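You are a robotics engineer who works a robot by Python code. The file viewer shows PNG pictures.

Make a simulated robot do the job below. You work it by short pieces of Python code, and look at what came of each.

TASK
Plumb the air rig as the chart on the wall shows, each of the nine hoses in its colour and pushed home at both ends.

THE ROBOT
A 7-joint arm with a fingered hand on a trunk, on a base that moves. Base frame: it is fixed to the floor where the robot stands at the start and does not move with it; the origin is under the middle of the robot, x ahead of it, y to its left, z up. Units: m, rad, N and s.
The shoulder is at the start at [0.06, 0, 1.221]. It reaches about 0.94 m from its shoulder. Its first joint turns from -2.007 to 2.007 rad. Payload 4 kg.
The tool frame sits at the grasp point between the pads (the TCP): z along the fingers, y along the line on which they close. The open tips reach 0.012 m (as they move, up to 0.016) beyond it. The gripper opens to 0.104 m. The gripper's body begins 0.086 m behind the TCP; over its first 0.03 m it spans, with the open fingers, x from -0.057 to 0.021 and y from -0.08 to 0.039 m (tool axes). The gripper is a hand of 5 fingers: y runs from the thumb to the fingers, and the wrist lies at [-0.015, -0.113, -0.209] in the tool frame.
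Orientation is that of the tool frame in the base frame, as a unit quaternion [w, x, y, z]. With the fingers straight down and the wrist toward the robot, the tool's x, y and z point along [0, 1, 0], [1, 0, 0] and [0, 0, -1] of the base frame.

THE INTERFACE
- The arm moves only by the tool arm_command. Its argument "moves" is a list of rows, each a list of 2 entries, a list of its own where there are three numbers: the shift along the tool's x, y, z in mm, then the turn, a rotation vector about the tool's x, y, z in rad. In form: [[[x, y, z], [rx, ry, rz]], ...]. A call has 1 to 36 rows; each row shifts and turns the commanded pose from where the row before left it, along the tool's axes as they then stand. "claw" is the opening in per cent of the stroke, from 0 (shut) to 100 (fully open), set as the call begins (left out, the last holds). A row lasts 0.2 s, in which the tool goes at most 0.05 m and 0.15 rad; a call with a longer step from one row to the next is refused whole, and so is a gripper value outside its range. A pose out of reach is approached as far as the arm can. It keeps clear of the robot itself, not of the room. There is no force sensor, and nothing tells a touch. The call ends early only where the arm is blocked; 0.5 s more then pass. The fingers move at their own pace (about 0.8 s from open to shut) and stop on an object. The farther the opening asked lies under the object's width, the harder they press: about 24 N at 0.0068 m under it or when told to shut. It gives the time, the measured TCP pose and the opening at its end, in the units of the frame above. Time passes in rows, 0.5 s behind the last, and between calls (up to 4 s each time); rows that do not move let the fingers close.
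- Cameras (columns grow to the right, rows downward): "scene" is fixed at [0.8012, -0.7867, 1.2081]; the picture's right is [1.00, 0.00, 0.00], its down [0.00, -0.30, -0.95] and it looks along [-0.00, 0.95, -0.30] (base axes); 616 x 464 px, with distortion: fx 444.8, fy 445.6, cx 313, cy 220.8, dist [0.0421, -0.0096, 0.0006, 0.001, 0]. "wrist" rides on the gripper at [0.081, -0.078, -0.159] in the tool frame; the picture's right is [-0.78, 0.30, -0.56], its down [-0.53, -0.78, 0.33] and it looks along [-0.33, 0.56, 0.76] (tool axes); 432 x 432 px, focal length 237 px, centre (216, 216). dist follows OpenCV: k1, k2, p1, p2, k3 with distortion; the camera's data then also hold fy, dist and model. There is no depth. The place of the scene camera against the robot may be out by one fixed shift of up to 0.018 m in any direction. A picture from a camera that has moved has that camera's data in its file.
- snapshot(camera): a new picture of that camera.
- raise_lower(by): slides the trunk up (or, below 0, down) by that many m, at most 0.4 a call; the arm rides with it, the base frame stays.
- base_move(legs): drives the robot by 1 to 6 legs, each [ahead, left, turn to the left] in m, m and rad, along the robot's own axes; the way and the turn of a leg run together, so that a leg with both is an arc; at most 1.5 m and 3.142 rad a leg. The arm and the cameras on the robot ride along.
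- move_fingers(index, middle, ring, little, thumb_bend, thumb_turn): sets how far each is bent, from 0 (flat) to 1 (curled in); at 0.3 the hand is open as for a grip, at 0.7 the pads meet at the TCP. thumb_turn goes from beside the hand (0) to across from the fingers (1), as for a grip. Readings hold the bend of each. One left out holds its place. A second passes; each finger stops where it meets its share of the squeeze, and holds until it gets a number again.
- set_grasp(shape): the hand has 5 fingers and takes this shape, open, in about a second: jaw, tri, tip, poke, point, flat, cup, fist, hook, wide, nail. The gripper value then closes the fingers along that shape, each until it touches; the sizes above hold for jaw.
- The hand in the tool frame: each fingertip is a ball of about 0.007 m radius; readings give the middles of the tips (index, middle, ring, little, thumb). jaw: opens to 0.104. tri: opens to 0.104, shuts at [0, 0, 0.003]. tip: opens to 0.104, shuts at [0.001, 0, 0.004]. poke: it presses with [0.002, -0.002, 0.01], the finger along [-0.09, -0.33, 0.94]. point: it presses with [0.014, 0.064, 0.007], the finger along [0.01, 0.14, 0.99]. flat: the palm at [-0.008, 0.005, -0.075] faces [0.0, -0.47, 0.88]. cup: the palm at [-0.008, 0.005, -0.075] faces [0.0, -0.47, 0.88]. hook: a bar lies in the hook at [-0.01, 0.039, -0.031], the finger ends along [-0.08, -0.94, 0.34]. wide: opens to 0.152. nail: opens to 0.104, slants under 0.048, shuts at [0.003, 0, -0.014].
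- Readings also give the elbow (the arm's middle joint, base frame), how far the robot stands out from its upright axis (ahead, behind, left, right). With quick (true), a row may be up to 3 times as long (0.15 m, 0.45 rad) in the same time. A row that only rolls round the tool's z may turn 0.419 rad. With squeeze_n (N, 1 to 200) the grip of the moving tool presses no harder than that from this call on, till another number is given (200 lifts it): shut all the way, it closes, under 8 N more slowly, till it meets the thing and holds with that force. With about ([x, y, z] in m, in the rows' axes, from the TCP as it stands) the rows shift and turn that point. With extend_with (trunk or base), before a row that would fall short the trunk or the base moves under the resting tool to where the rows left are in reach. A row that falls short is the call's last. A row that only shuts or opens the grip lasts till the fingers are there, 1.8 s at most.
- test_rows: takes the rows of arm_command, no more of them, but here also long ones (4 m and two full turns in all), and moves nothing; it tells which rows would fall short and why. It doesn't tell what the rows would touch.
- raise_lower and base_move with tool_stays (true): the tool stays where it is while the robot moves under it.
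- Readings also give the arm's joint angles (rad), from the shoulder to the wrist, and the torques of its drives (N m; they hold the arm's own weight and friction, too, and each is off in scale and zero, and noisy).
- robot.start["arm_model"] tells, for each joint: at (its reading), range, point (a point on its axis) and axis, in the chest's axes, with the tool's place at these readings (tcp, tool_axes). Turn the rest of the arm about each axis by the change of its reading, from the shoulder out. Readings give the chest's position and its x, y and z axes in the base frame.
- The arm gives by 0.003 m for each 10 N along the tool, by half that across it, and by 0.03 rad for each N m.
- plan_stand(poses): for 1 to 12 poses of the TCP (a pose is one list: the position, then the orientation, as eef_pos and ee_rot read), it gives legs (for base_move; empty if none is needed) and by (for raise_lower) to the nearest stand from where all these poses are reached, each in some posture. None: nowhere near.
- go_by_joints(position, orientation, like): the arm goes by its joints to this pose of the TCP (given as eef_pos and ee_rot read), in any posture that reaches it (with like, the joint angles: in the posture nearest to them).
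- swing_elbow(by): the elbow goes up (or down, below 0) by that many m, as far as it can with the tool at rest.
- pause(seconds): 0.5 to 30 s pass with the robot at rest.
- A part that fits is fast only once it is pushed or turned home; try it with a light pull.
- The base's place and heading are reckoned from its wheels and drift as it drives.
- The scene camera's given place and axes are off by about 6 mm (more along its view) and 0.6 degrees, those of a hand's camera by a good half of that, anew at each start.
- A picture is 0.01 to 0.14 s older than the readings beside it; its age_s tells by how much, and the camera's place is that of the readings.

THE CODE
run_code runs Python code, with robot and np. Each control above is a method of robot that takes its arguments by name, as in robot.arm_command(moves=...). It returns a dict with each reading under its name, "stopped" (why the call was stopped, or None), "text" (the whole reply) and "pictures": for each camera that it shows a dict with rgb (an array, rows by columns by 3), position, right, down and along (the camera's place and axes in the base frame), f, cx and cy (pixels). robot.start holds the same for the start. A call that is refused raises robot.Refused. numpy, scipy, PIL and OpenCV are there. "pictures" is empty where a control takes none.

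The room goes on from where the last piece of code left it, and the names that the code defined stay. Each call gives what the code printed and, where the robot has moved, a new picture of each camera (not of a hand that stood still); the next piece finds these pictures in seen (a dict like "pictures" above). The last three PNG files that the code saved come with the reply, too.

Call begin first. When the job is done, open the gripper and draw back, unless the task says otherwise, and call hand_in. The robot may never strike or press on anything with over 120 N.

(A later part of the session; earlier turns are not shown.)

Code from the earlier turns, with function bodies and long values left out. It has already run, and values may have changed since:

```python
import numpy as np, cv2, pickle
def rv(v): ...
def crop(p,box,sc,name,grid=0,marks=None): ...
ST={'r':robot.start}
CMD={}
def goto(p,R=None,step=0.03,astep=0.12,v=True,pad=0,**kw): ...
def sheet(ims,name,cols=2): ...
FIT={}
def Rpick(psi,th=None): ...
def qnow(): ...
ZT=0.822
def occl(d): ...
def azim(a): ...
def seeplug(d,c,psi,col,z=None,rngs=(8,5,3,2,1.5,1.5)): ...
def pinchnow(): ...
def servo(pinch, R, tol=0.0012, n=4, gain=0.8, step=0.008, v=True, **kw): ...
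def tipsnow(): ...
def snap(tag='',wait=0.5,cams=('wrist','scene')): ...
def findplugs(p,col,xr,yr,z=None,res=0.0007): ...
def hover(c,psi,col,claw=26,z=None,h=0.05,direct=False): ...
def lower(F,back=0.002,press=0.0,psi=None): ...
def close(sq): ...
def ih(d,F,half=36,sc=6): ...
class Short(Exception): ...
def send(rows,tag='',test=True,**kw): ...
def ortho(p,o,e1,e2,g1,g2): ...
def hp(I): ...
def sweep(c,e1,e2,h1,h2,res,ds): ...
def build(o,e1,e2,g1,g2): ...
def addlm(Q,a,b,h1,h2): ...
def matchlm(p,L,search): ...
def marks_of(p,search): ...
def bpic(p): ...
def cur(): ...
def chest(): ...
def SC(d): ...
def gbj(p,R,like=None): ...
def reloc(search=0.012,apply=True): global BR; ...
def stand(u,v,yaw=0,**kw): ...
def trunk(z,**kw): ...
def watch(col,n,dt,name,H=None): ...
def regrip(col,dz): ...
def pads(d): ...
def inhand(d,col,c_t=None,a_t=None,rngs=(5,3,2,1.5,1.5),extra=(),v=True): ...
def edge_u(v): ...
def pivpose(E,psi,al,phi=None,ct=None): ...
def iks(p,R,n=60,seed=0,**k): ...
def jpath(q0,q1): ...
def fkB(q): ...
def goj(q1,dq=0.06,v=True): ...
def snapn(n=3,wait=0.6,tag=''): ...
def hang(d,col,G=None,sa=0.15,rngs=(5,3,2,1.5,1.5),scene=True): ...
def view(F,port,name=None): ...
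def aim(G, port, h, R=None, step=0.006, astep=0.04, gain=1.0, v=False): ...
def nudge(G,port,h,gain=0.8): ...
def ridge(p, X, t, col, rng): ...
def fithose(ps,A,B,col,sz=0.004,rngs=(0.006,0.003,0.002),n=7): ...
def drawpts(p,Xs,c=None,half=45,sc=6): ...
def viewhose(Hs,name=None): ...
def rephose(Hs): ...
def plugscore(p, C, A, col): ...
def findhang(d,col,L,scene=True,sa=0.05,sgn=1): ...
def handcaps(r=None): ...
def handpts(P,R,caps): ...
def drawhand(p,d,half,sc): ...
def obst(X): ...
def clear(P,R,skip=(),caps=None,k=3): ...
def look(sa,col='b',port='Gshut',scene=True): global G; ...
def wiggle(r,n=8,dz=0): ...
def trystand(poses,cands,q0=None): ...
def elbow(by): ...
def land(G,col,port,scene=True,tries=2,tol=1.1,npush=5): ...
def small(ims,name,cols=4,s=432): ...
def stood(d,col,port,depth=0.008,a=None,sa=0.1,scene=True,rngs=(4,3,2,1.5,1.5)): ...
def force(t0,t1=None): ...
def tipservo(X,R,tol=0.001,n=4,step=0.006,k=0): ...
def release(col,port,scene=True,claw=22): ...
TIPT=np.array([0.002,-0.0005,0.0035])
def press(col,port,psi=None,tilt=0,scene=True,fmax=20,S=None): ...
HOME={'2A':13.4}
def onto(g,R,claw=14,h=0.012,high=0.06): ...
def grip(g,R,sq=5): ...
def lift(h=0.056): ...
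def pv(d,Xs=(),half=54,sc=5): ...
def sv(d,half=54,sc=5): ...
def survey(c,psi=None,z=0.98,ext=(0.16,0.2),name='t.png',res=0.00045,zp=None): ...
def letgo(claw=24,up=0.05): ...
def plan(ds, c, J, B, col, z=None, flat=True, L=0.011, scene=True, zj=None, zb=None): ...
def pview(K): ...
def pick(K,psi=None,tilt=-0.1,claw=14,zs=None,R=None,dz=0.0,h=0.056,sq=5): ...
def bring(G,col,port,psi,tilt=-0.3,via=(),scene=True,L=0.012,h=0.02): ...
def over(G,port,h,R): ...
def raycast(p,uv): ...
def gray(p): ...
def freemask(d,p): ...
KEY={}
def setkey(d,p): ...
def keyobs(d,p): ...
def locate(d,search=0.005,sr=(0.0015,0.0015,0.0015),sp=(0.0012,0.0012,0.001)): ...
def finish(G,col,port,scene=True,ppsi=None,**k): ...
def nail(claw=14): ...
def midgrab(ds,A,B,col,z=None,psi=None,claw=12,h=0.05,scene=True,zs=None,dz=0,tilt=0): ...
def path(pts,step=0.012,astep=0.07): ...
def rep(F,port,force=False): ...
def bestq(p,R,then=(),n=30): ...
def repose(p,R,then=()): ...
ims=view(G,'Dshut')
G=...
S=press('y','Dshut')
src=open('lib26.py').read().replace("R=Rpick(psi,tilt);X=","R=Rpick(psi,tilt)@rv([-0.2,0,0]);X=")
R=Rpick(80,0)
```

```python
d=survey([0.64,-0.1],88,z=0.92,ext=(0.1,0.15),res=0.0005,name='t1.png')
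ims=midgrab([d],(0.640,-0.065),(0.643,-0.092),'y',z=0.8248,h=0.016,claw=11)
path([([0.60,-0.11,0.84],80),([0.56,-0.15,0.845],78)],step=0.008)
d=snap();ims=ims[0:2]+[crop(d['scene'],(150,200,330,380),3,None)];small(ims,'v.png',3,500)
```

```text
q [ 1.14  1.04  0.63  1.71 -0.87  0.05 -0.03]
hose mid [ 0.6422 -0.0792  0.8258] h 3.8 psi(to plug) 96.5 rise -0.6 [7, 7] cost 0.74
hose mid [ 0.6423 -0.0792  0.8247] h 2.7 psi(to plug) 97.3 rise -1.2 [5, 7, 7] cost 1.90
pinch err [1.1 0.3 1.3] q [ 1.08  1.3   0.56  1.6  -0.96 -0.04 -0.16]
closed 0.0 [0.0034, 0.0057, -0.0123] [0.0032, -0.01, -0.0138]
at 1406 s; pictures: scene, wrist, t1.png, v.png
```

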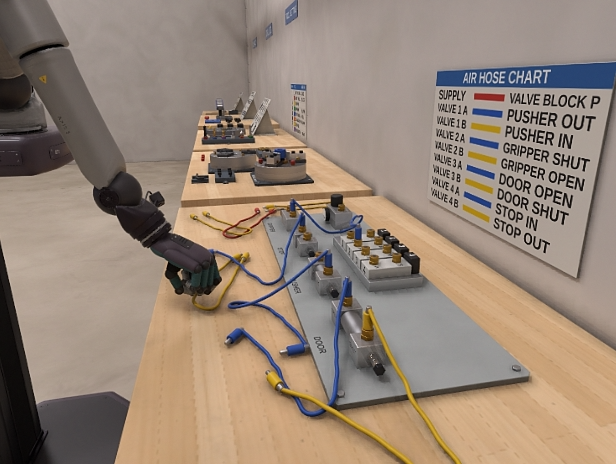

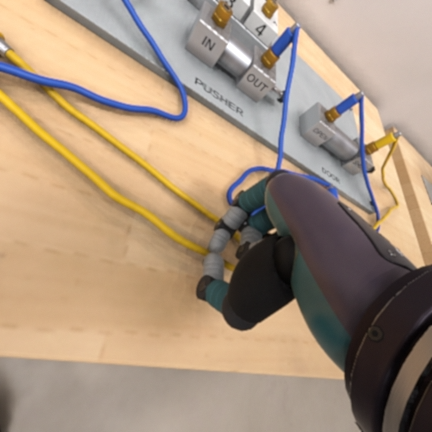

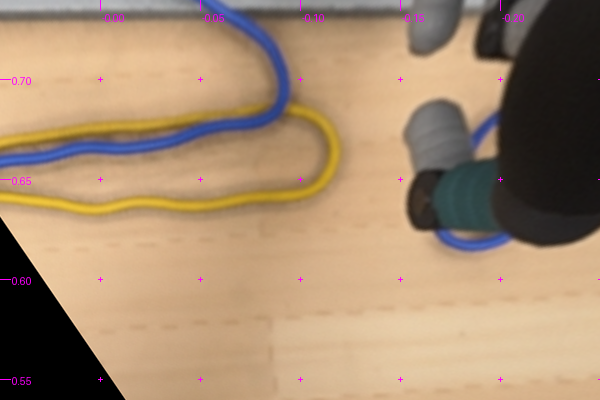

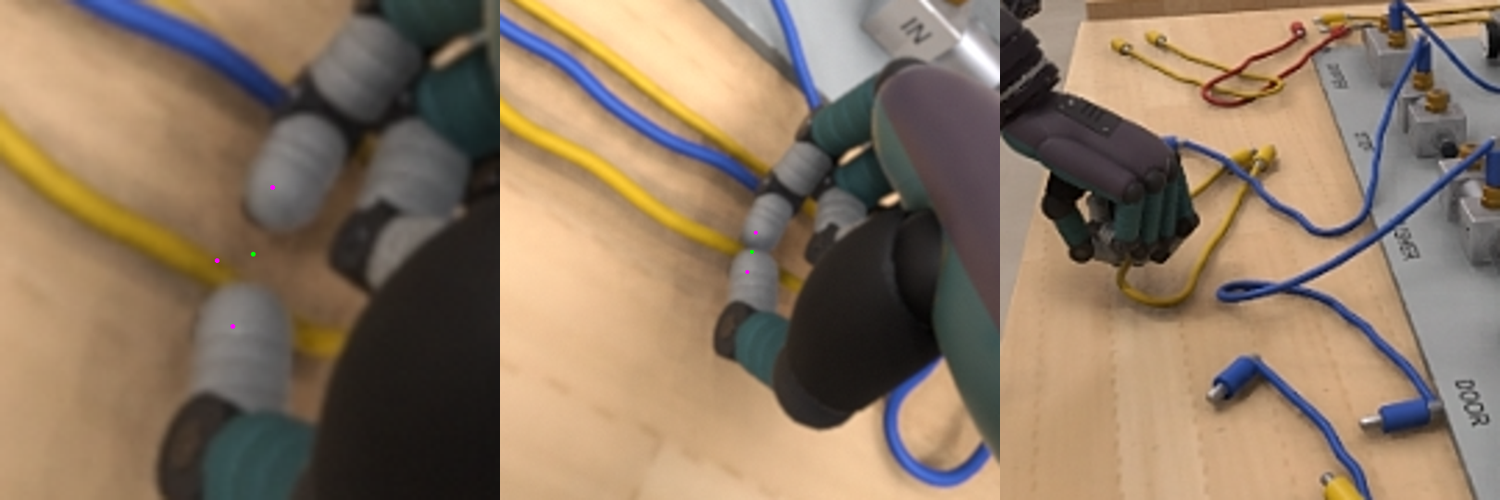

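```python
path([([0.535,-0.24,0.845],80),([0.525,-0.31,0.845],84)],step=0.008)
d=snap();ims=[crop(d['scene'],(130,210,330,410),3,None)]
path([([0.53,-0.31,0.86],100),([0.535,-0.30,0.832],102)],step=0.006,astep=0.05)
d=snap();ims+=[crop(d['scene'],(130,210,330,410),3,None)];sheet(ims,'v.png')
```

```text
at 1416 s; pictures: scene, wrist, v.png
```

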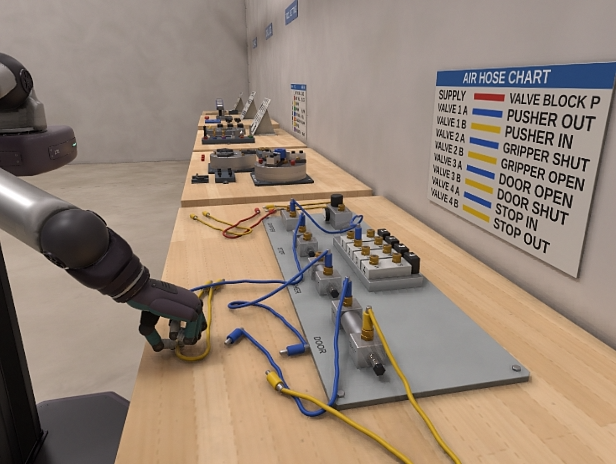

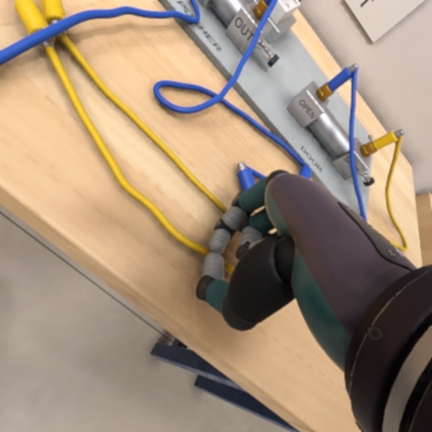

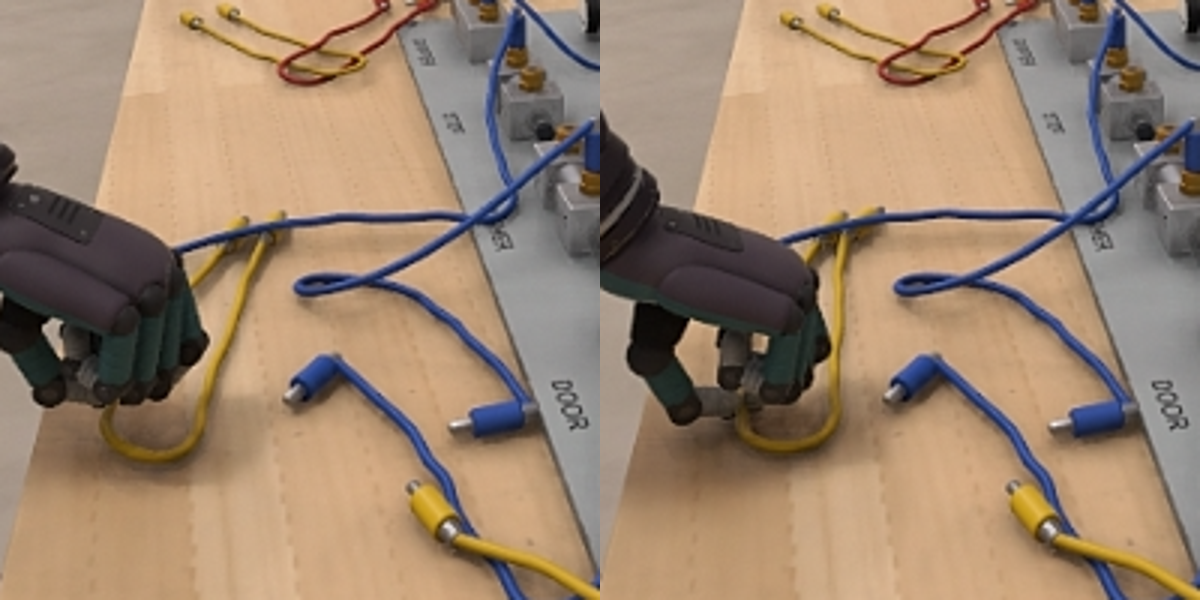

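```python
print(qnow().round(2),ST['r']['elbow'])
letgo(up=0.12)
R=Rpick(110,0);repose([0.58,-0.12,1.02],R,[([0.6,-0.1,0.83],Rpick(180,0))])
d=survey([0.60,-0.1],120,z=0.97,ext=(0.17,0.25),res=0.0005,name='t1.png')
```

```text
[ 1.66  1.75  1.23  1.11 -0.98  0.78 -1.08] [0.184, -0.1407, 1.159]
best 0.73 [ 1.18  0.7   0.45  1.75  0.6   0.58 -1.7 ]
gbj [ 0.58 -0.12  1.02] err [-0.7 -0.3  0.8] [ 0.001  0.001 -0.001] q [ 1.2   0.72  0.48  1.74  0.56  0.58 -1.67]
q [ 1.13  0.9   0.48  1.63  0.48  0.58 -1.76]
at 1425 s; pictures: scene, wrist, t1.png
```

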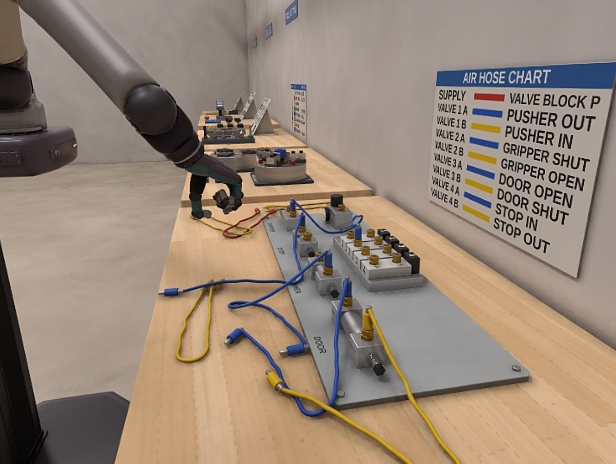

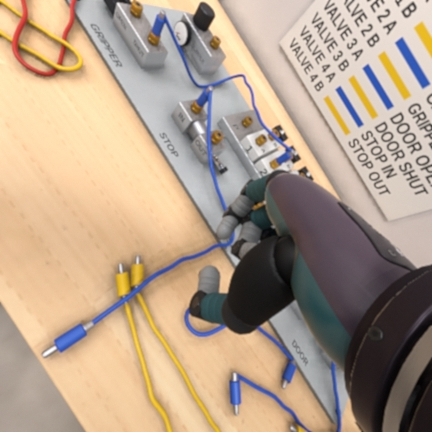

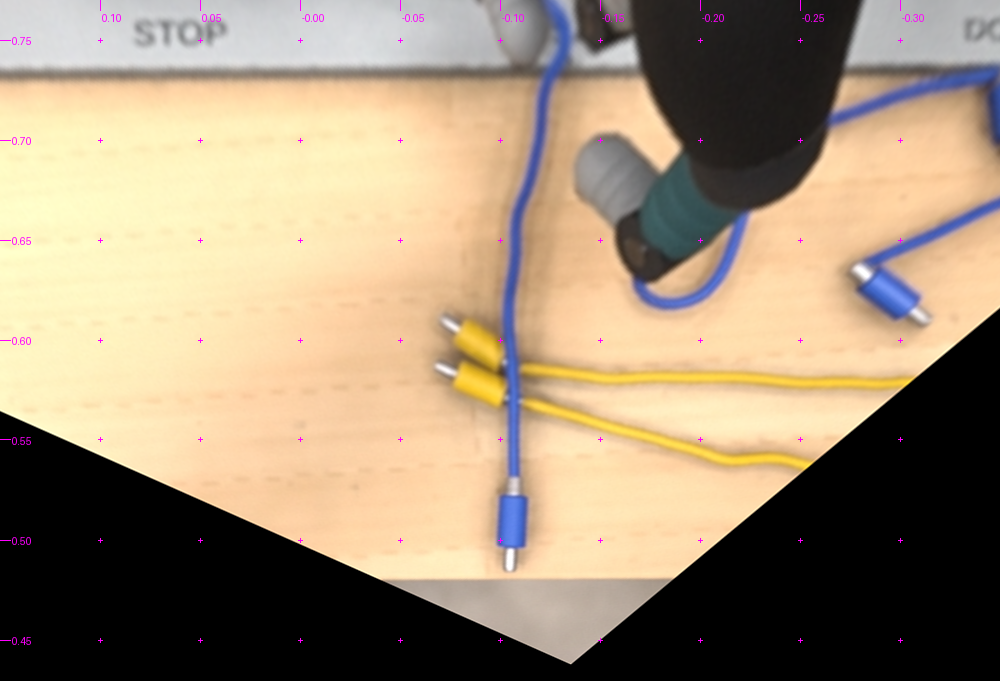

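```python
poses=[([0.545,-0.107,0.815],Rpick(180,-0.1)),([0.62,-0.08,1.1],Rpick(120,-0.1)),([0.76,-0.12,1.08],Rpick(50,-0.2)),([0.895,-0.165,0.92],Rpick(10,-0.3))]
trystand(poses,[(0.27,0.1,1.22),(0.25,0.0,1.22),(0.25,0.15,1.25),(0.22,-0.1,1.22)])
```

```text
(0.27, 0.1, 1.22) [1.5, 1.3, 0.6, 1.8, -0.4, 0.7, -2.4] e0 m0.42 | [1.6, 0.2, 0.8, 2.2, 0.8, 0.7, -2.0] e0 m0.23 | [-0.5, 0.6, -1.0, 2.0, 0.5, 0.2, -0.1] e0 m0.41 | [-0.2, 1.5, -1.2, 1.0, 0.6, 1.0, 0.9] e0 m0.73
(0.25, 0.0, 1.22) [1.4, 1.3, 0.6, 2.0, -0.5, 0.5, -2.1] e0 m0.33 | [2.0, 0.4, 1.6, 2.4, 0.4, 0.3, -1.4] e3 m0.00 | [-0.8, 0.7, -1.0, 2.0, 0.1, 0.3, 0.5] e0 m0.07 | [-0.3, 1.5, -1.0, 1.0, 0.3, 1.1, 1.1] e0 m0.74
(0.25, 0.15, 1.25) [1.5, 1.4, 0.6, 1.6, -0.4, 0.9, -2.4] e0 m0.44 | [1.6, 0.5, 0.8, 2.1, 0.5, 0.6, -1.9] e0 m0.29 | [-0.3, 0.8, -0.9, 1.9, 0.9, 0.2, -0.5] e0 m0.42 | [-0.1, 1.7, -1.3, 0.7, 0.7, 1.1, 0.9] e0 m0.70
(0.22, -0.1, 1.22) [1.1, 1.3, 0.6, 2.1, -0.5, 0.2, -1.9] e0 m0.26 | [1.6, 0.3, 1.5, 2.4, 0.2, 0.2, -0.9] e0 m0.23 | [-0.8, 0.6, -0.8, 1.8, -0.4, 0.5, 1.1] e0 m0.28 | [-0.3, 1.4, -0.7, 0.7, -0.0, 1.3, 1.4] e0 m0.71
at 1425 s; pictures: none, as the robot has not moved
```

```python
goto([0.72,0.1,1.08],Rpick(100,0),v=False)
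stand(0.12,-0.05)
R=Rpick(100,0);repose([0.8,-0.05,1.06],R,[([0.56,-0.1,0.92],Rpick(180,0))]);KEY.clear();d=reloc()
d=survey([0.54,-0.107],178,z=0.91,ext=(0.08,0.1),res=0.0004,name='t1.png')
K=plan([d],(0.51,-0.105),(0.532,-0.107),(0.562,-0.107),'b',zb=0.833);small(pview(K)+viewhose(K['H']),'v.png',3,360)
```

```text
stand [ 0.1195 -0.0463  1.2197] tool [ 0.7182 -0.1067  1.0768]
best 0.33 [ 0.11  0.73  0.06  1.49  0.36  0.31 -0.56]
gbj [ 0.8  -0.05  1.06] err [-0.1 -0.4  0.2] [ 0.001  0.001 -0.002] q [ 0.12  0.73  0.08  1.49  0.35  0.31 -0.55]
reloc [-0.7 -0.2 -1.8  0.8 -0.3  0.4] 20.0 res 0.07
q [ 1.    1.09  0.74  1.83 -0.11  0.7  -1.93]
plug [ 0.509  -0.1077  0.8293] [-1.    0.02  0.02] [38] 0.31 | g [ 0.5417 -0.1085  0.832 ] psi -178 [7, 7] 0.29
at 1437 s; pictures: scene, wrist, t1.png, v.png
```

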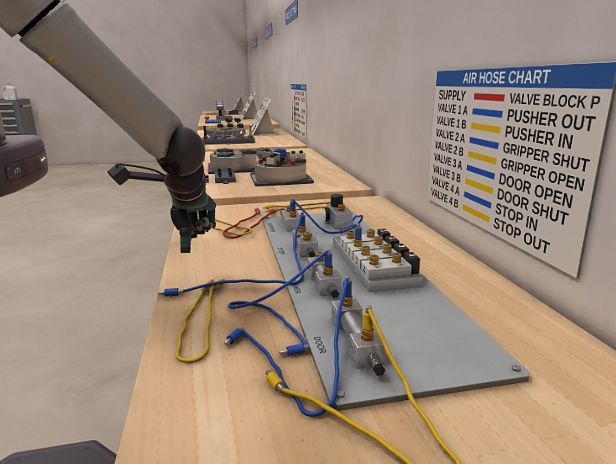

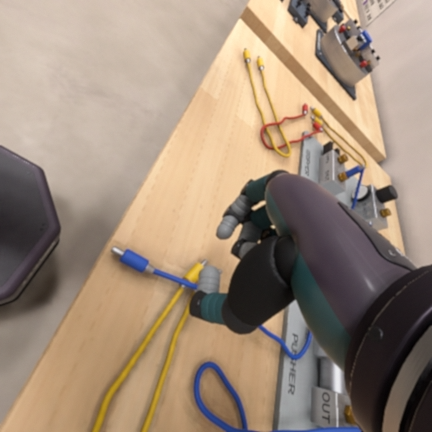

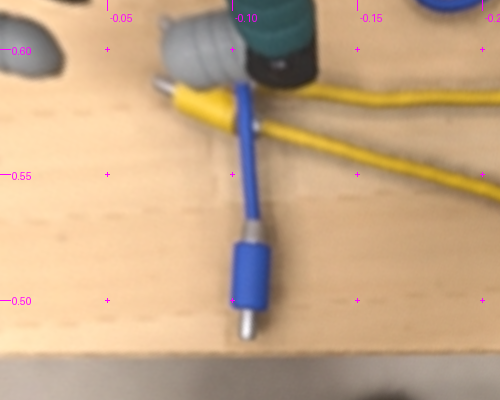

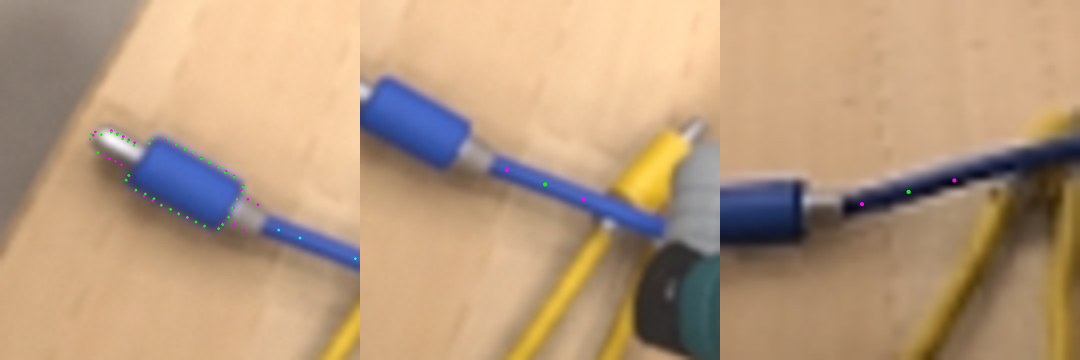

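```python
G=pick(K,claw=12,tilt=-0.2,dz=-0.0015);ims=G['ims'][1:3]
if G['score']>0.9:
    path([([0.58,-0.09,0.96],170),([0.66,-0.06,1.08],140)],step=0.015)
    d=snap();ims+=[pv(d),crop(d['scene'],(190,110,400,320),2,None)]
small(ims,'v.png',4,400)
```

```text
shift [ 0.1 -1.4 -0. ] [39] 0.40
pinch err [0.1 0.  1.1] q [ 1.07  1.35  0.7   1.8  -0.25  0.47 -2.18]
closed 0.0004 [0.0042, 0.0054, -0.013] [0.0034, -0.0111, -0.015]
hang 1.32 [ 15.8  -3.4 -18.4] [ 0.02 -0.02 -1.  ] [34, 26] 1.24 tips [0.0042, 0.0054, -0.013] [0.0034, -0.0111, -0.015]
at 1456 s; pictures: scene, wrist, v.png
```

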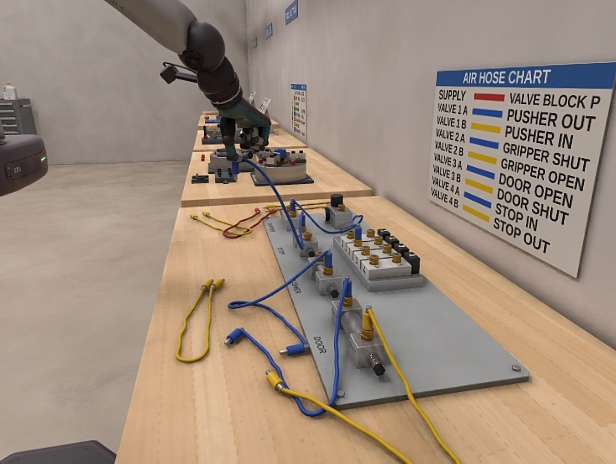

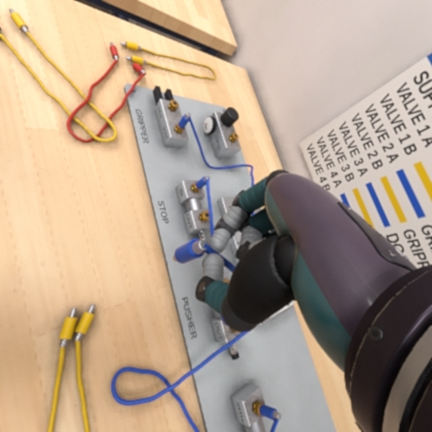

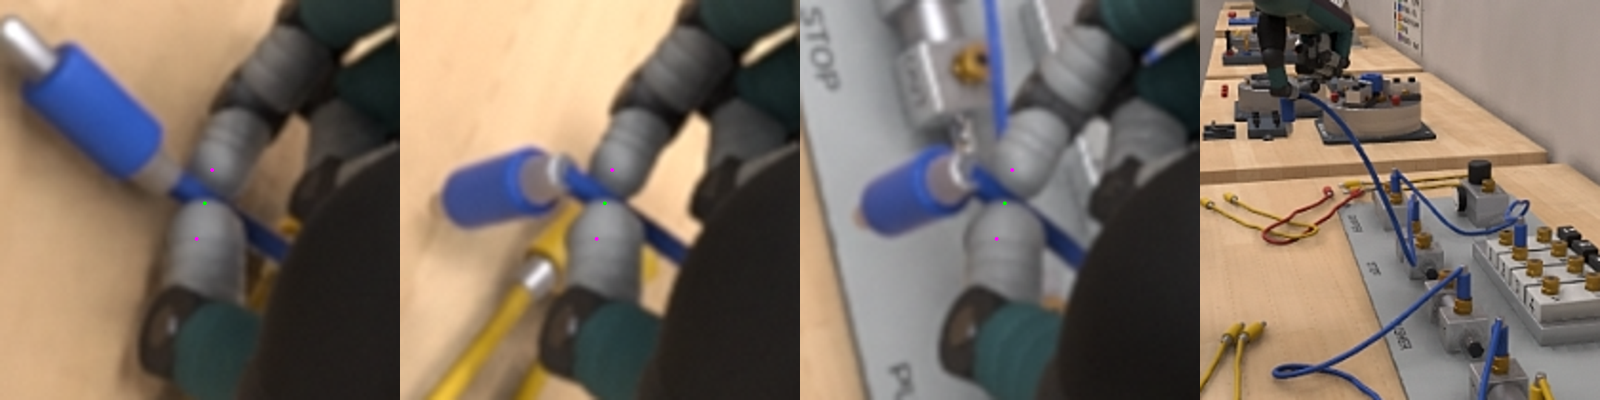

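```python
path([([0.70,-0.13,1.10],90),([0.76,-0.17,1.08],40)],step=0.012,astep=0.06)
stand(0.27,-0.05,tool_stays=True);print(qnow().round(2))
path([([0.83,-0.18,1.04],5)],step=0.012,astep=0.06);KEY.clear();d=reloc()
G=findhang(d,'b',0.012);print(G['score'],G['top_t'])
G=bring(G,'b','4A',5);ims=view(G,'4A');small(ims+[crop(G['d']['scene'],(230,170,410,350),2,None)],'v.png',3,480)
```

```text
stand [ 0.2699 -0.0493  1.2205] tool [ 0.7599 -0.1695  1.0655]
[-0.71  0.6  -1.01  2.09  0.29  0.21  0.52]
reloc [ 0.   0.1 -2.3 -1.8 -0.8 -0.1] 3.0 res 0.1
1.3545338517902257 [ 0.0139 -0.0019 -0.0228]
clear [(23.3, 'fit3A'), (34.7, 'valves'), (48.2, 'fit4B')]
  e [-2.2  0.4 19.6] lean [1. 1.] [38, 29] lm4.0 c0.4
q [-0.48  1.41 -1.04  1.1   0.39  1.15  1.2 ] score 1.41
at 1480 s; pictures: scene, wrist, v.png
```

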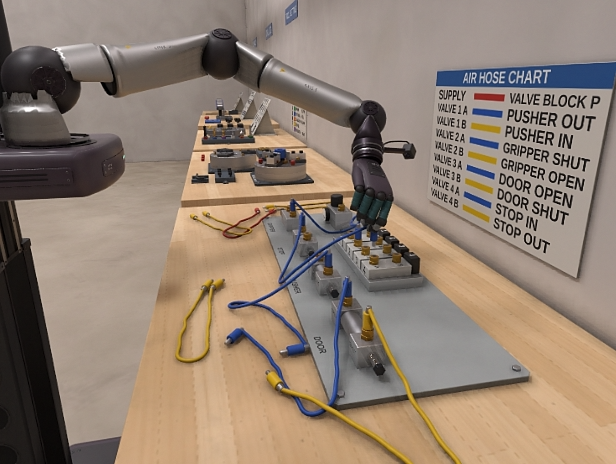

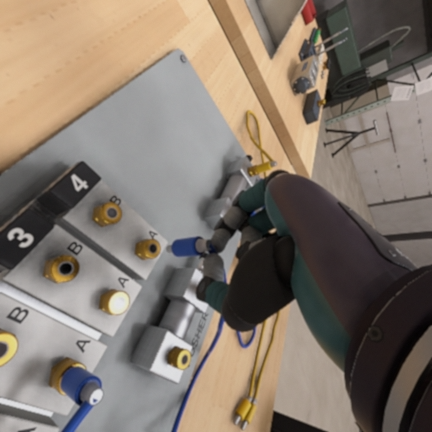

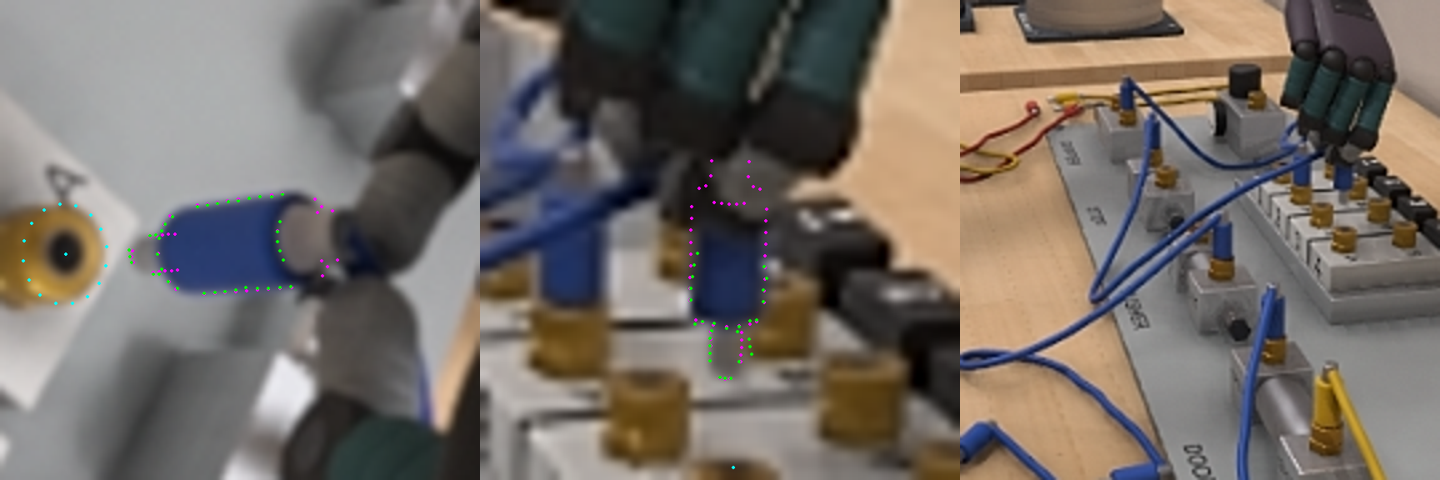

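```python
G,S=finish(G,'b','4A')
```

```text
e [ 0.6 -0.9  8.4] lean [1. 1.] [38, 29] lm3.6 c0.4
  e [-0.1 -0.6  2.9] lean [1. 0.] [39, 29] lm2.6 c0.4
  e [-0.  -0.3 -3.1] lean [1. 1.] [32, 23] lm3.5 c0.4
  e [ 1.1  0.6 -4. ] lean [2. 2.] [31, 20] lm4.0 c0.3
  e [ 1.5  0.7 -4.3] lean [4. 1.] [33, 17] lm4.0 c0.3
  e [ 1.2  0.4 -6.6] lean [2. 1.] [32, 14] lm4.0 c0.3
  e [ 1.4  0.9 -7.4] lean [1. 0.] [31, 10] lm4.0 c0.4
landed True
  e [-0.2 -0.3 -6.6] lean [-1.  1.] [30, 36] lm3.0 c0.8
  e [-0.  -0.2 -6.6] lean [-1.  1.] [33, 36] lm4.0 c0.9
tip err [-0.3  0.7 -0.7]
  tip [ 0.4 -0.5 45.9] F [-0.  0.  0.] give 0.5
  tip [ 0.9 -0.8 43.9] F [-0. -0.  4.] give 2.5
  tip [ 0.3 -1.4 44.2] F [ 1. -1.  9.] give 6.8
  tip [ 0.6 -0.7 42. ] F [-0. -1. 13.] give 7.6
  tip [ 0.5  1.5 40.2] F [ 0. -2. 12.] give 8.2
  tip [ 1.5  0.9 39.1] F [-1. -3. 19.] give 9.5
  tip [ 0.4  1.3 38.8] F [ 0. -5. 22.] give 12.5
  e [  0.3  -0.6 -13.6] lean [ 0. -1.] [33, 32] lm5.0 c0.7
home True 13.606316435527788
at 1515 s; pictures: scene, wrist, v.png
```

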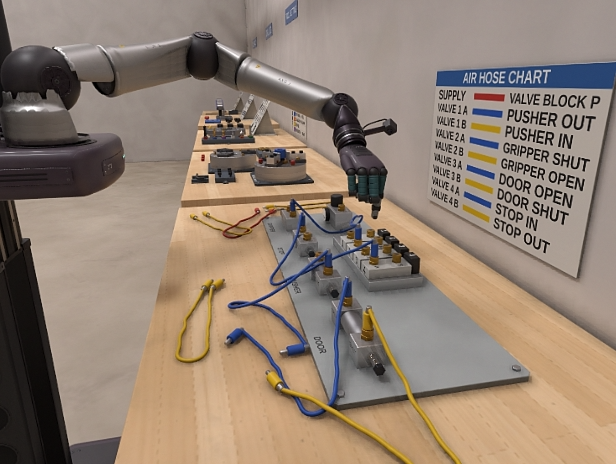

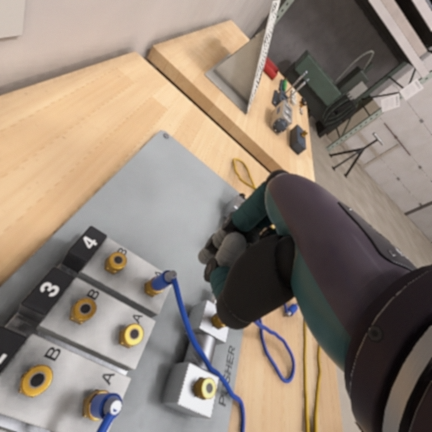

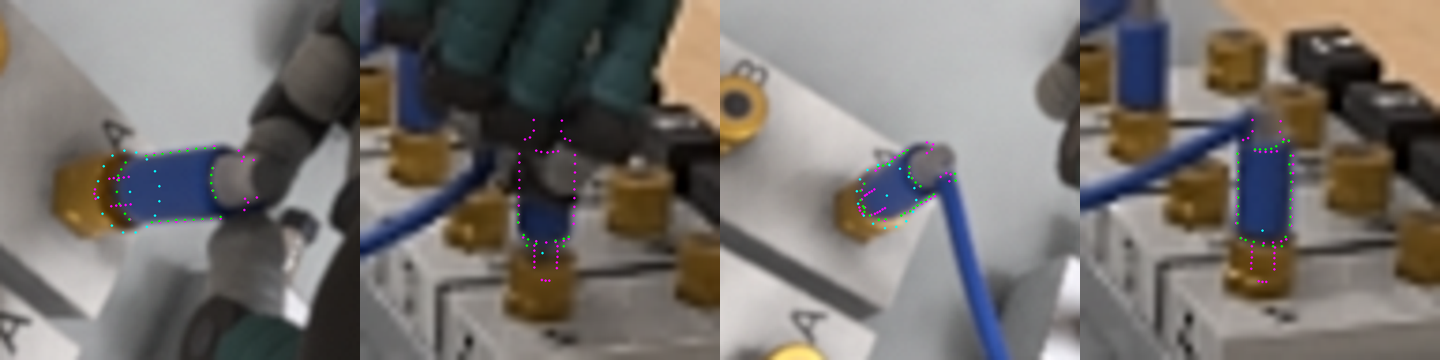

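```python
goto(CMD['p']+[0,0,0.06],step=0.02,v=False)
da=survey([0.82,-0.05],70,z=1.05,ext=(0.16,0.28),res=0.0006,name='t1.png',zp=0.89)
goto([0.72,-0.1,1.05],v=False);stand(0.13,-0.05,tool_stays=True)
R=Rpick(90,0);repose([0.8,-0.1,1.05],R,[([0.58,-0.13,0.83],Rpick(90,0))]);KEY.clear();d=reloc()
d=survey([0.58,-0.15],90,z=0.93,ext=(0.1,0.15),res=0.0005,name='t2.png')
```

```text
q [-0.49  0.53 -0.55  1.99  0.14  0.08  0.3 ]
stand [ 0.129  -0.0494  1.2193] tool [ 0.7185 -0.099   1.0503]
best 0.01 [ 0.26  0.73  0.2   1.54 -0.16  0.24 -0.02]
gbj [ 0.8  -0.1   1.05] err [ 0.  -0.6 -1.1] [ 0.002  0.001 -0.002] q [ 0.26  0.73  0.18  1.54 -0.09  0.25 -0.08]
reloc [ 0.4 -0.5 -4.6 -1.  -1.1 -0.4] 22.0 res 0.07
q [ 0.66  0.75  0.26  2.2  -0.35 -0.38 -0.15]
at 1529 s; pictures: scene, wrist, t1.png, t2.png
```

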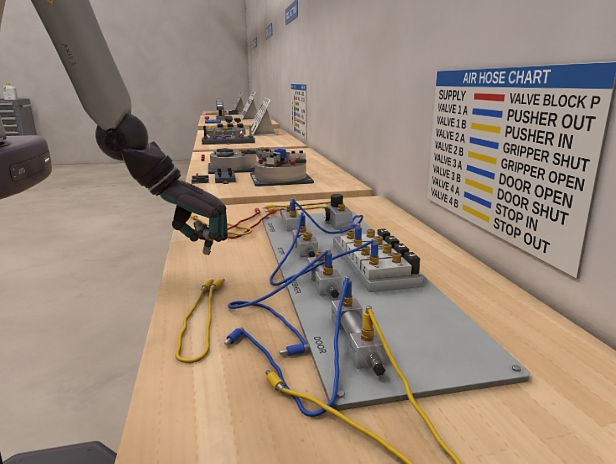

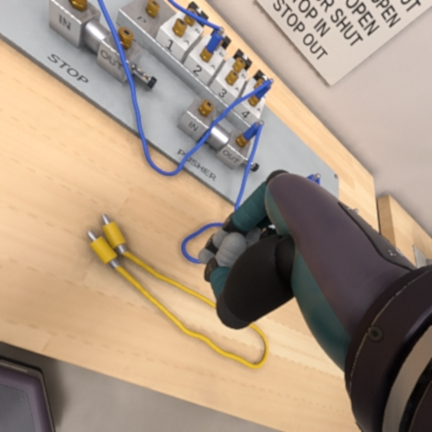

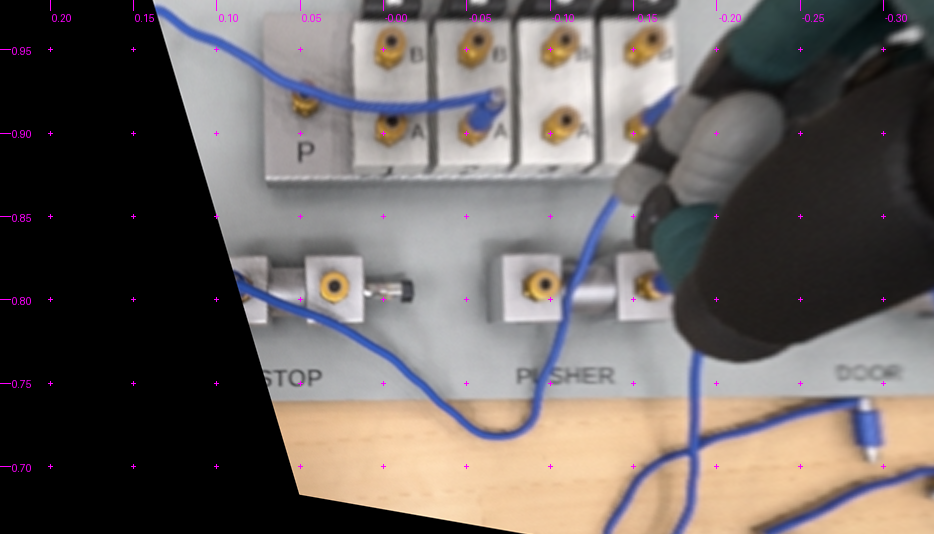

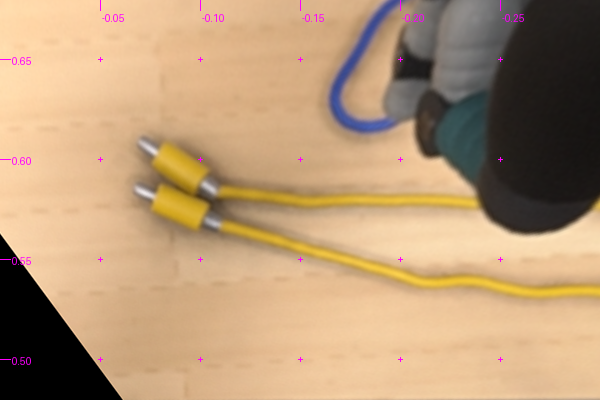

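```python
def sweep(pts,psi,roll=0,step=0.005):
    R=Rpick(psi,0)@rv([roll,0,0]);t=TIPT;p=np.array(pts[0])
    goto(p+[0,0,0.06]-R@t,R,v=False);tipservo(p+[0,0,0.014],R,tol=0.0015,n=2)
    off=CMD['p']-(p+[0,0,0.014]-R@t)
    for X in pts: goto(np.array(X)-R@t+off,R,step=step,v=False)
    goto(CMD['p']+[0,0,0.05],step=0.01,v=False)
z=ZT+0.0078
sweep([[0.5695,-0.142,z],[0.522,-0.135,z]],90)
nail()
d=survey([0.59,-0.11],90,z=0.91,ext=(0.1,0.12),res=0.0005,name='t2.png')
```

```text
tip err [ 0.3 -0.1  1.7]
q [ 0.46  0.81  0.2   2.18 -0.18 -0.46 -0.19]
at 1545 s; pictures: scene, wrist, t2.png
```

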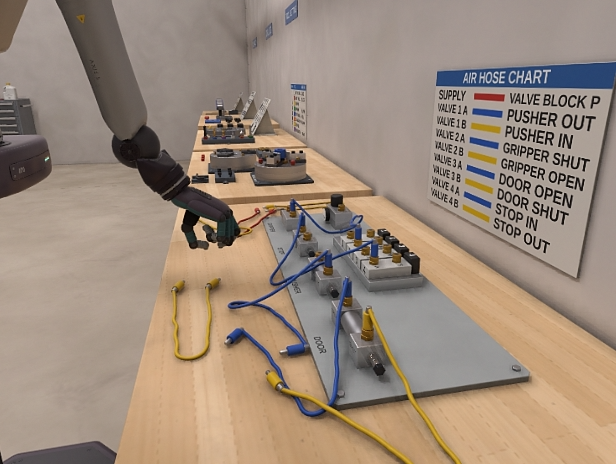

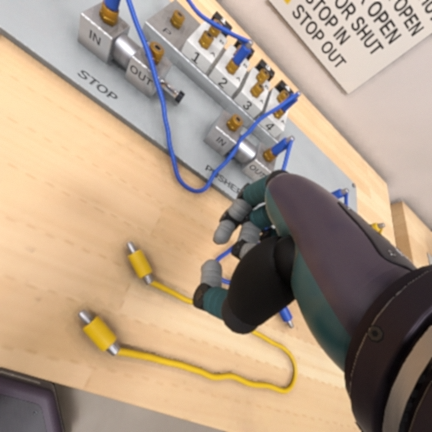

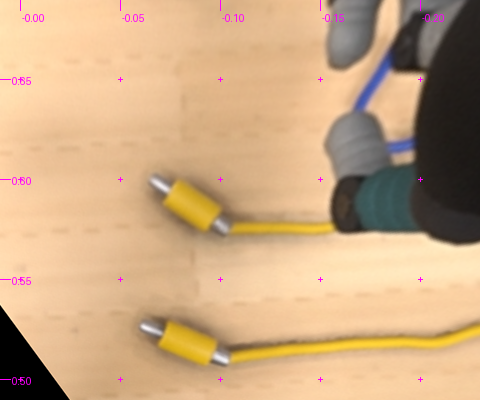

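```python
K=plan([d],(0.587,-0.087),(0.575,-0.104),(0.576,-0.134),'y');K['g'][2]=ZT+0.006
G=pick(K,claw=12);ims=G['ims'][1:3]
if G['score']>0.9:
    G=bring(G,'y','Pin',5,via=[([0.61,-0.09,0.98],70),([0.72,-0.085,1.0],25)]);ims+=view(G,'Pin')
small(ims,'v.png',4,400)
```

```text
plug [ 0.5869 -0.0856  0.8296] [0.6 0.8 0. ] [41] 0.59 | g [ 0.5762 -0.1139  0.8279] psi 93 [7, 4] 1.94
shift [0.5 0.5 0. ] [36] 0.58
pinch err [-1.4 -0.1  0.1] q [ 0.35  1.12  0.1   2.11 -0.11 -0.73 -0.33]
closed 0.0014 [0.004, 0.0073, -0.0135] [0.0032, -0.0108, -0.0151]
hang 1.27 [ 14.5  -2.8 -17.4] [ 0.02  0.05 -1.  ] [29, 13] 0.71 tips [0.004, 0.0073, -0.0135] [0.0022, -0.0107, -0.0143]
clear [(13.0, 'plugPout'), (36.3, 'fitPout'), (40.9, 'blkPin')]
  e [-1.4 -2.5 19.9] lean [-1. -2.] [34, 33] lm4.0 c0.4
q [-0.1   1.3  -0.01  0.78  2.5  -1.4  -1.44] score 1.30
at 1572 s; pictures: scene, wrist, v.png
```

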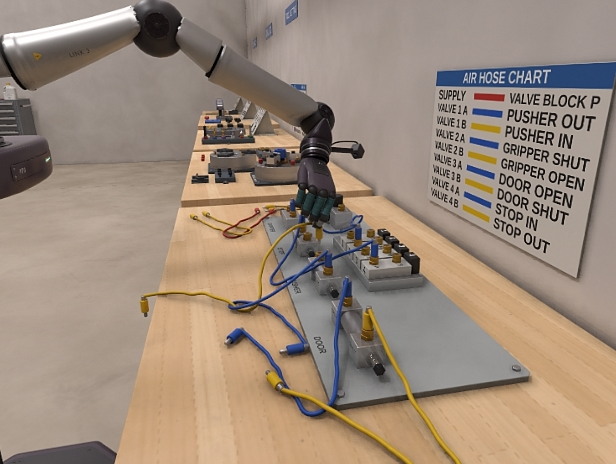

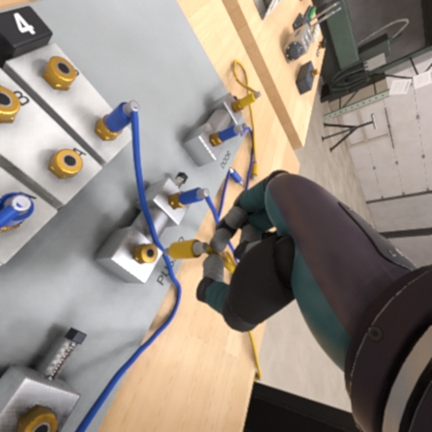

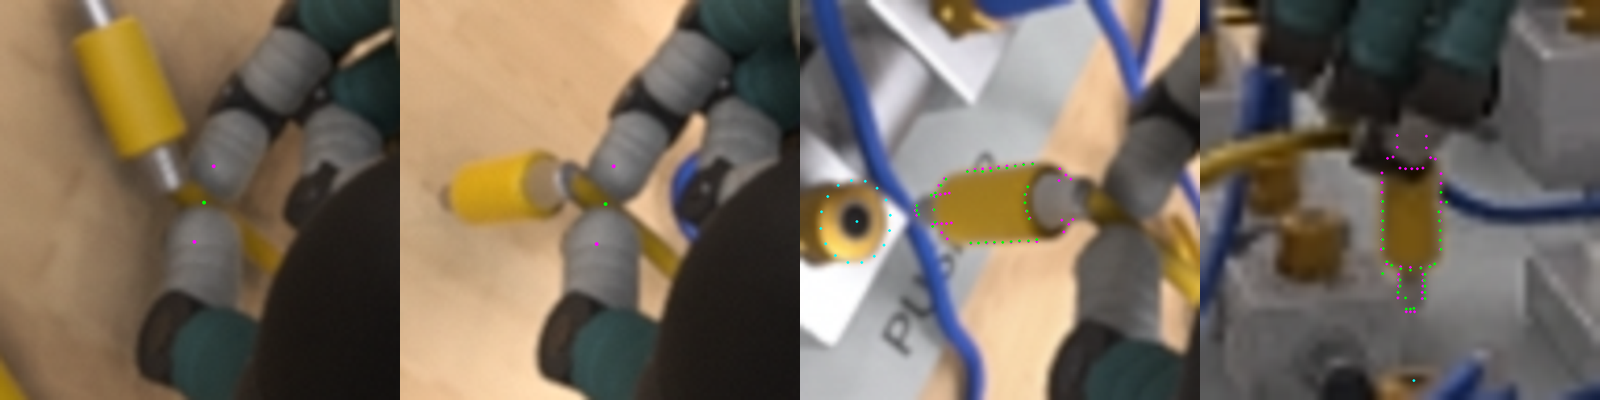

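```python
G,S=finish(G,'y','Pin')
```

```text
e [-0.1  2.5  9.1] lean [1. 2.] [33, 31] lm5.0 c0.3
  e [0.5 0.3 2.8] lean [2. 1.] [31, 30] lm4.0 c0.4
  e [ 1.1  1.5 -2.3] lean [4. 4.] [28, 25] lm4.0 c0.4
  e [-0.   0.2 -3.4] lean [-0. -1.] [28, 22] lm4.0 c0.4
  e [ 1.1  1.4 -3.5] lean [2. 3.] [26, 20] lm4.0 c0.4
  e [ 0.8  0.9 -6.6] lean [1. 2.] [28, 22] lm4.0 c0.6
  e [ 0.9  0.5 -7.5] lean [1. 3.] [26, 21] lm4.0 c0.5
landed True
  e [-0.3 -0.3 -7. ] lean [-3.  1.] [23, 41] lm4.0 c0.8
  e [-0.3  0.5 -6.8] lean [-2.  1.] [25, 40] lm3.0 c0.6
tip err [-0.8 -0.5  0.7]
  tip [ 0.2 -0.5 45.2] F [ 0. -0.  0.] give -1.5
  tip [ 1.3 -0.7 43. ] F [ 0. -0.  5.] give 0.9
  tip [ 2.9  1.9 42.2] F [1. 0. 8.] give 4.4
  tip [ 0.5 -2.5 37.7] F [ 0.  0. 10.] give 2.9
  tip [ 0.9 -3.  38.1] F [ 0.  1. 11.] give 5.5
  tip [ 2.5 -0.6 38.3] F [-1. -0. 19.] give 8.7
  tip [ 2.4  0.7 38.4] F [-1. -0. 24.] give 11.4
  e [ -1.1   0.2 -12.1] lean [-3.  1.] [25, 40] lm3.0 c0.5
home True 12.062873733082903
at 1609 s; pictures: scene, wrist, v.png
```

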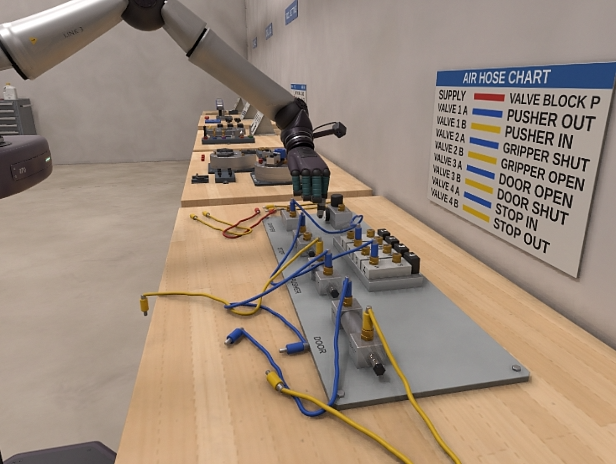

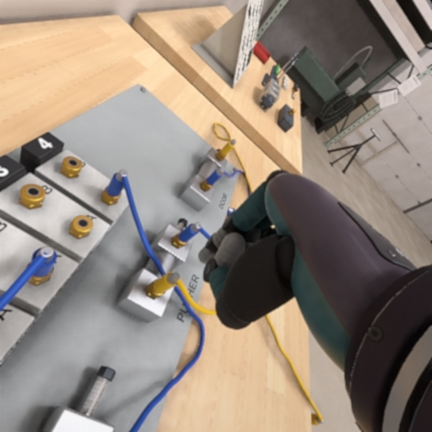

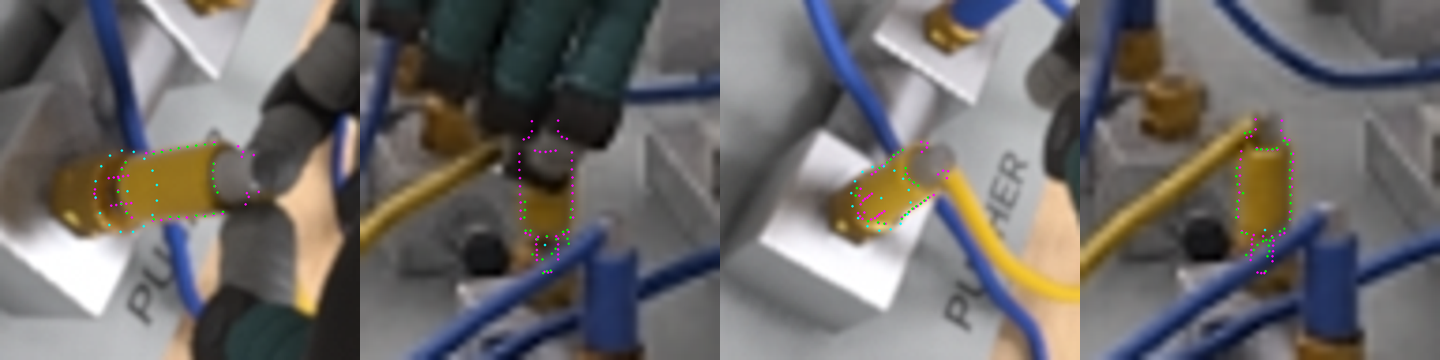

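```python
nail();goto(CMD['p']+[0,0,0.04],v=False)
R=Rpick(100,0);repose([0.68,-0.25,1.03],R,[([0.64,-0.3,0.82],Rpick(113,0))])
d=survey([0.66,-0.36],100,z=1.0,ext=(0.22,0.25),res=0.0005,name='t2.png')
```

```text
best 0.28 [ 0.98  0.73  0.58  1.76  0.25  0.27 -1.02]
gbj [ 0.68 -0.25  1.03] err [ 0.2 -1.5  1. ] [-0.    -0.003 -0.001] q [ 0.99  0.74  0.58  1.75  0.26  0.27 -1.04]
q [ 1.15  0.93  0.59  1.5   0.19  0.44 -1.19]
at 1620 s; pictures: scene, wrist, t2.png
```

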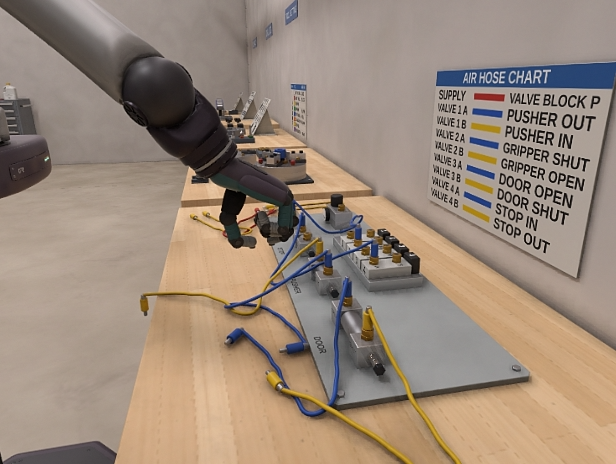

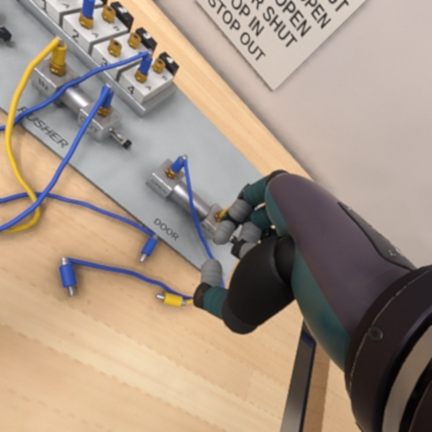

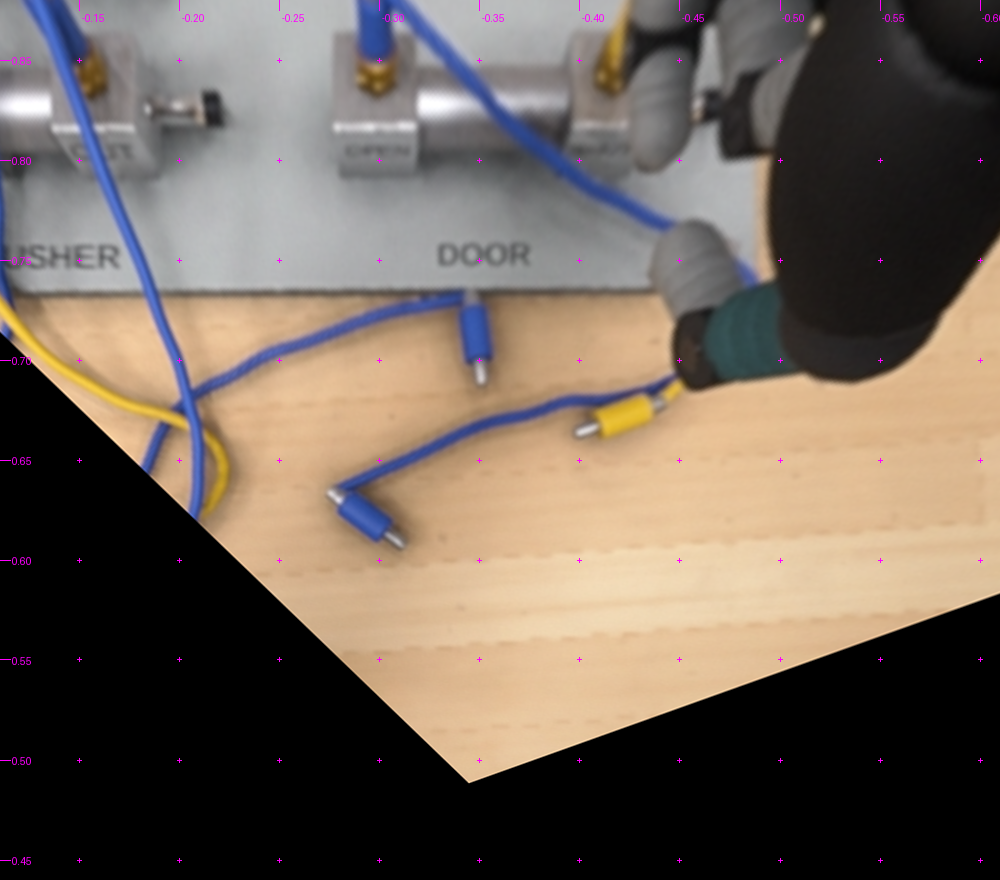

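```python
ims=midgrab([d],(0.650,-0.312),(0.662,-0.337),'b',z=0.826,h=0.065,claw=11)
path([([0.61,-0.315,0.893],120),([0.61,-0.315,0.873],120)],step=0.008)
d=snap();ims+=[pv(d,half=108,sc=3)]
path([([0.62,-0.338,0.856],120),([0.63,-0.36,0.8295],120)],step=0.006)
letgo()
d=survey([0.60,-0.31],118,z=0.91,ext=(0.1,0.12),res=0.0005,name='t2.png');small(ims[1:],'v.png',3,400)
```

```text
hose mid [ 0.6554 -0.3252  0.8315] h 9.5 psi(to plug) 116.1 rise 1.3 [7, 7] cost 0.54
hose mid [ 0.6552 -0.3253  0.8318] h 9.8 psi(to plug) 116.7 rise 1.1 [5, 7, 7] cost 0.29
pinch err [-0.6  0.1 -0.6] q [ 1.16  1.39  0.65  1.37  0.03  0.37 -1.53]
closed 0.0 [0.0048, 0.0054, -0.0129] [0.0029, -0.0113, -0.0143]
q [ 1.29  1.12  0.7   1.65  0.05  0.41 -1.5 ]
at 1646 s; pictures: scene, wrist, t2.png, v.png
```

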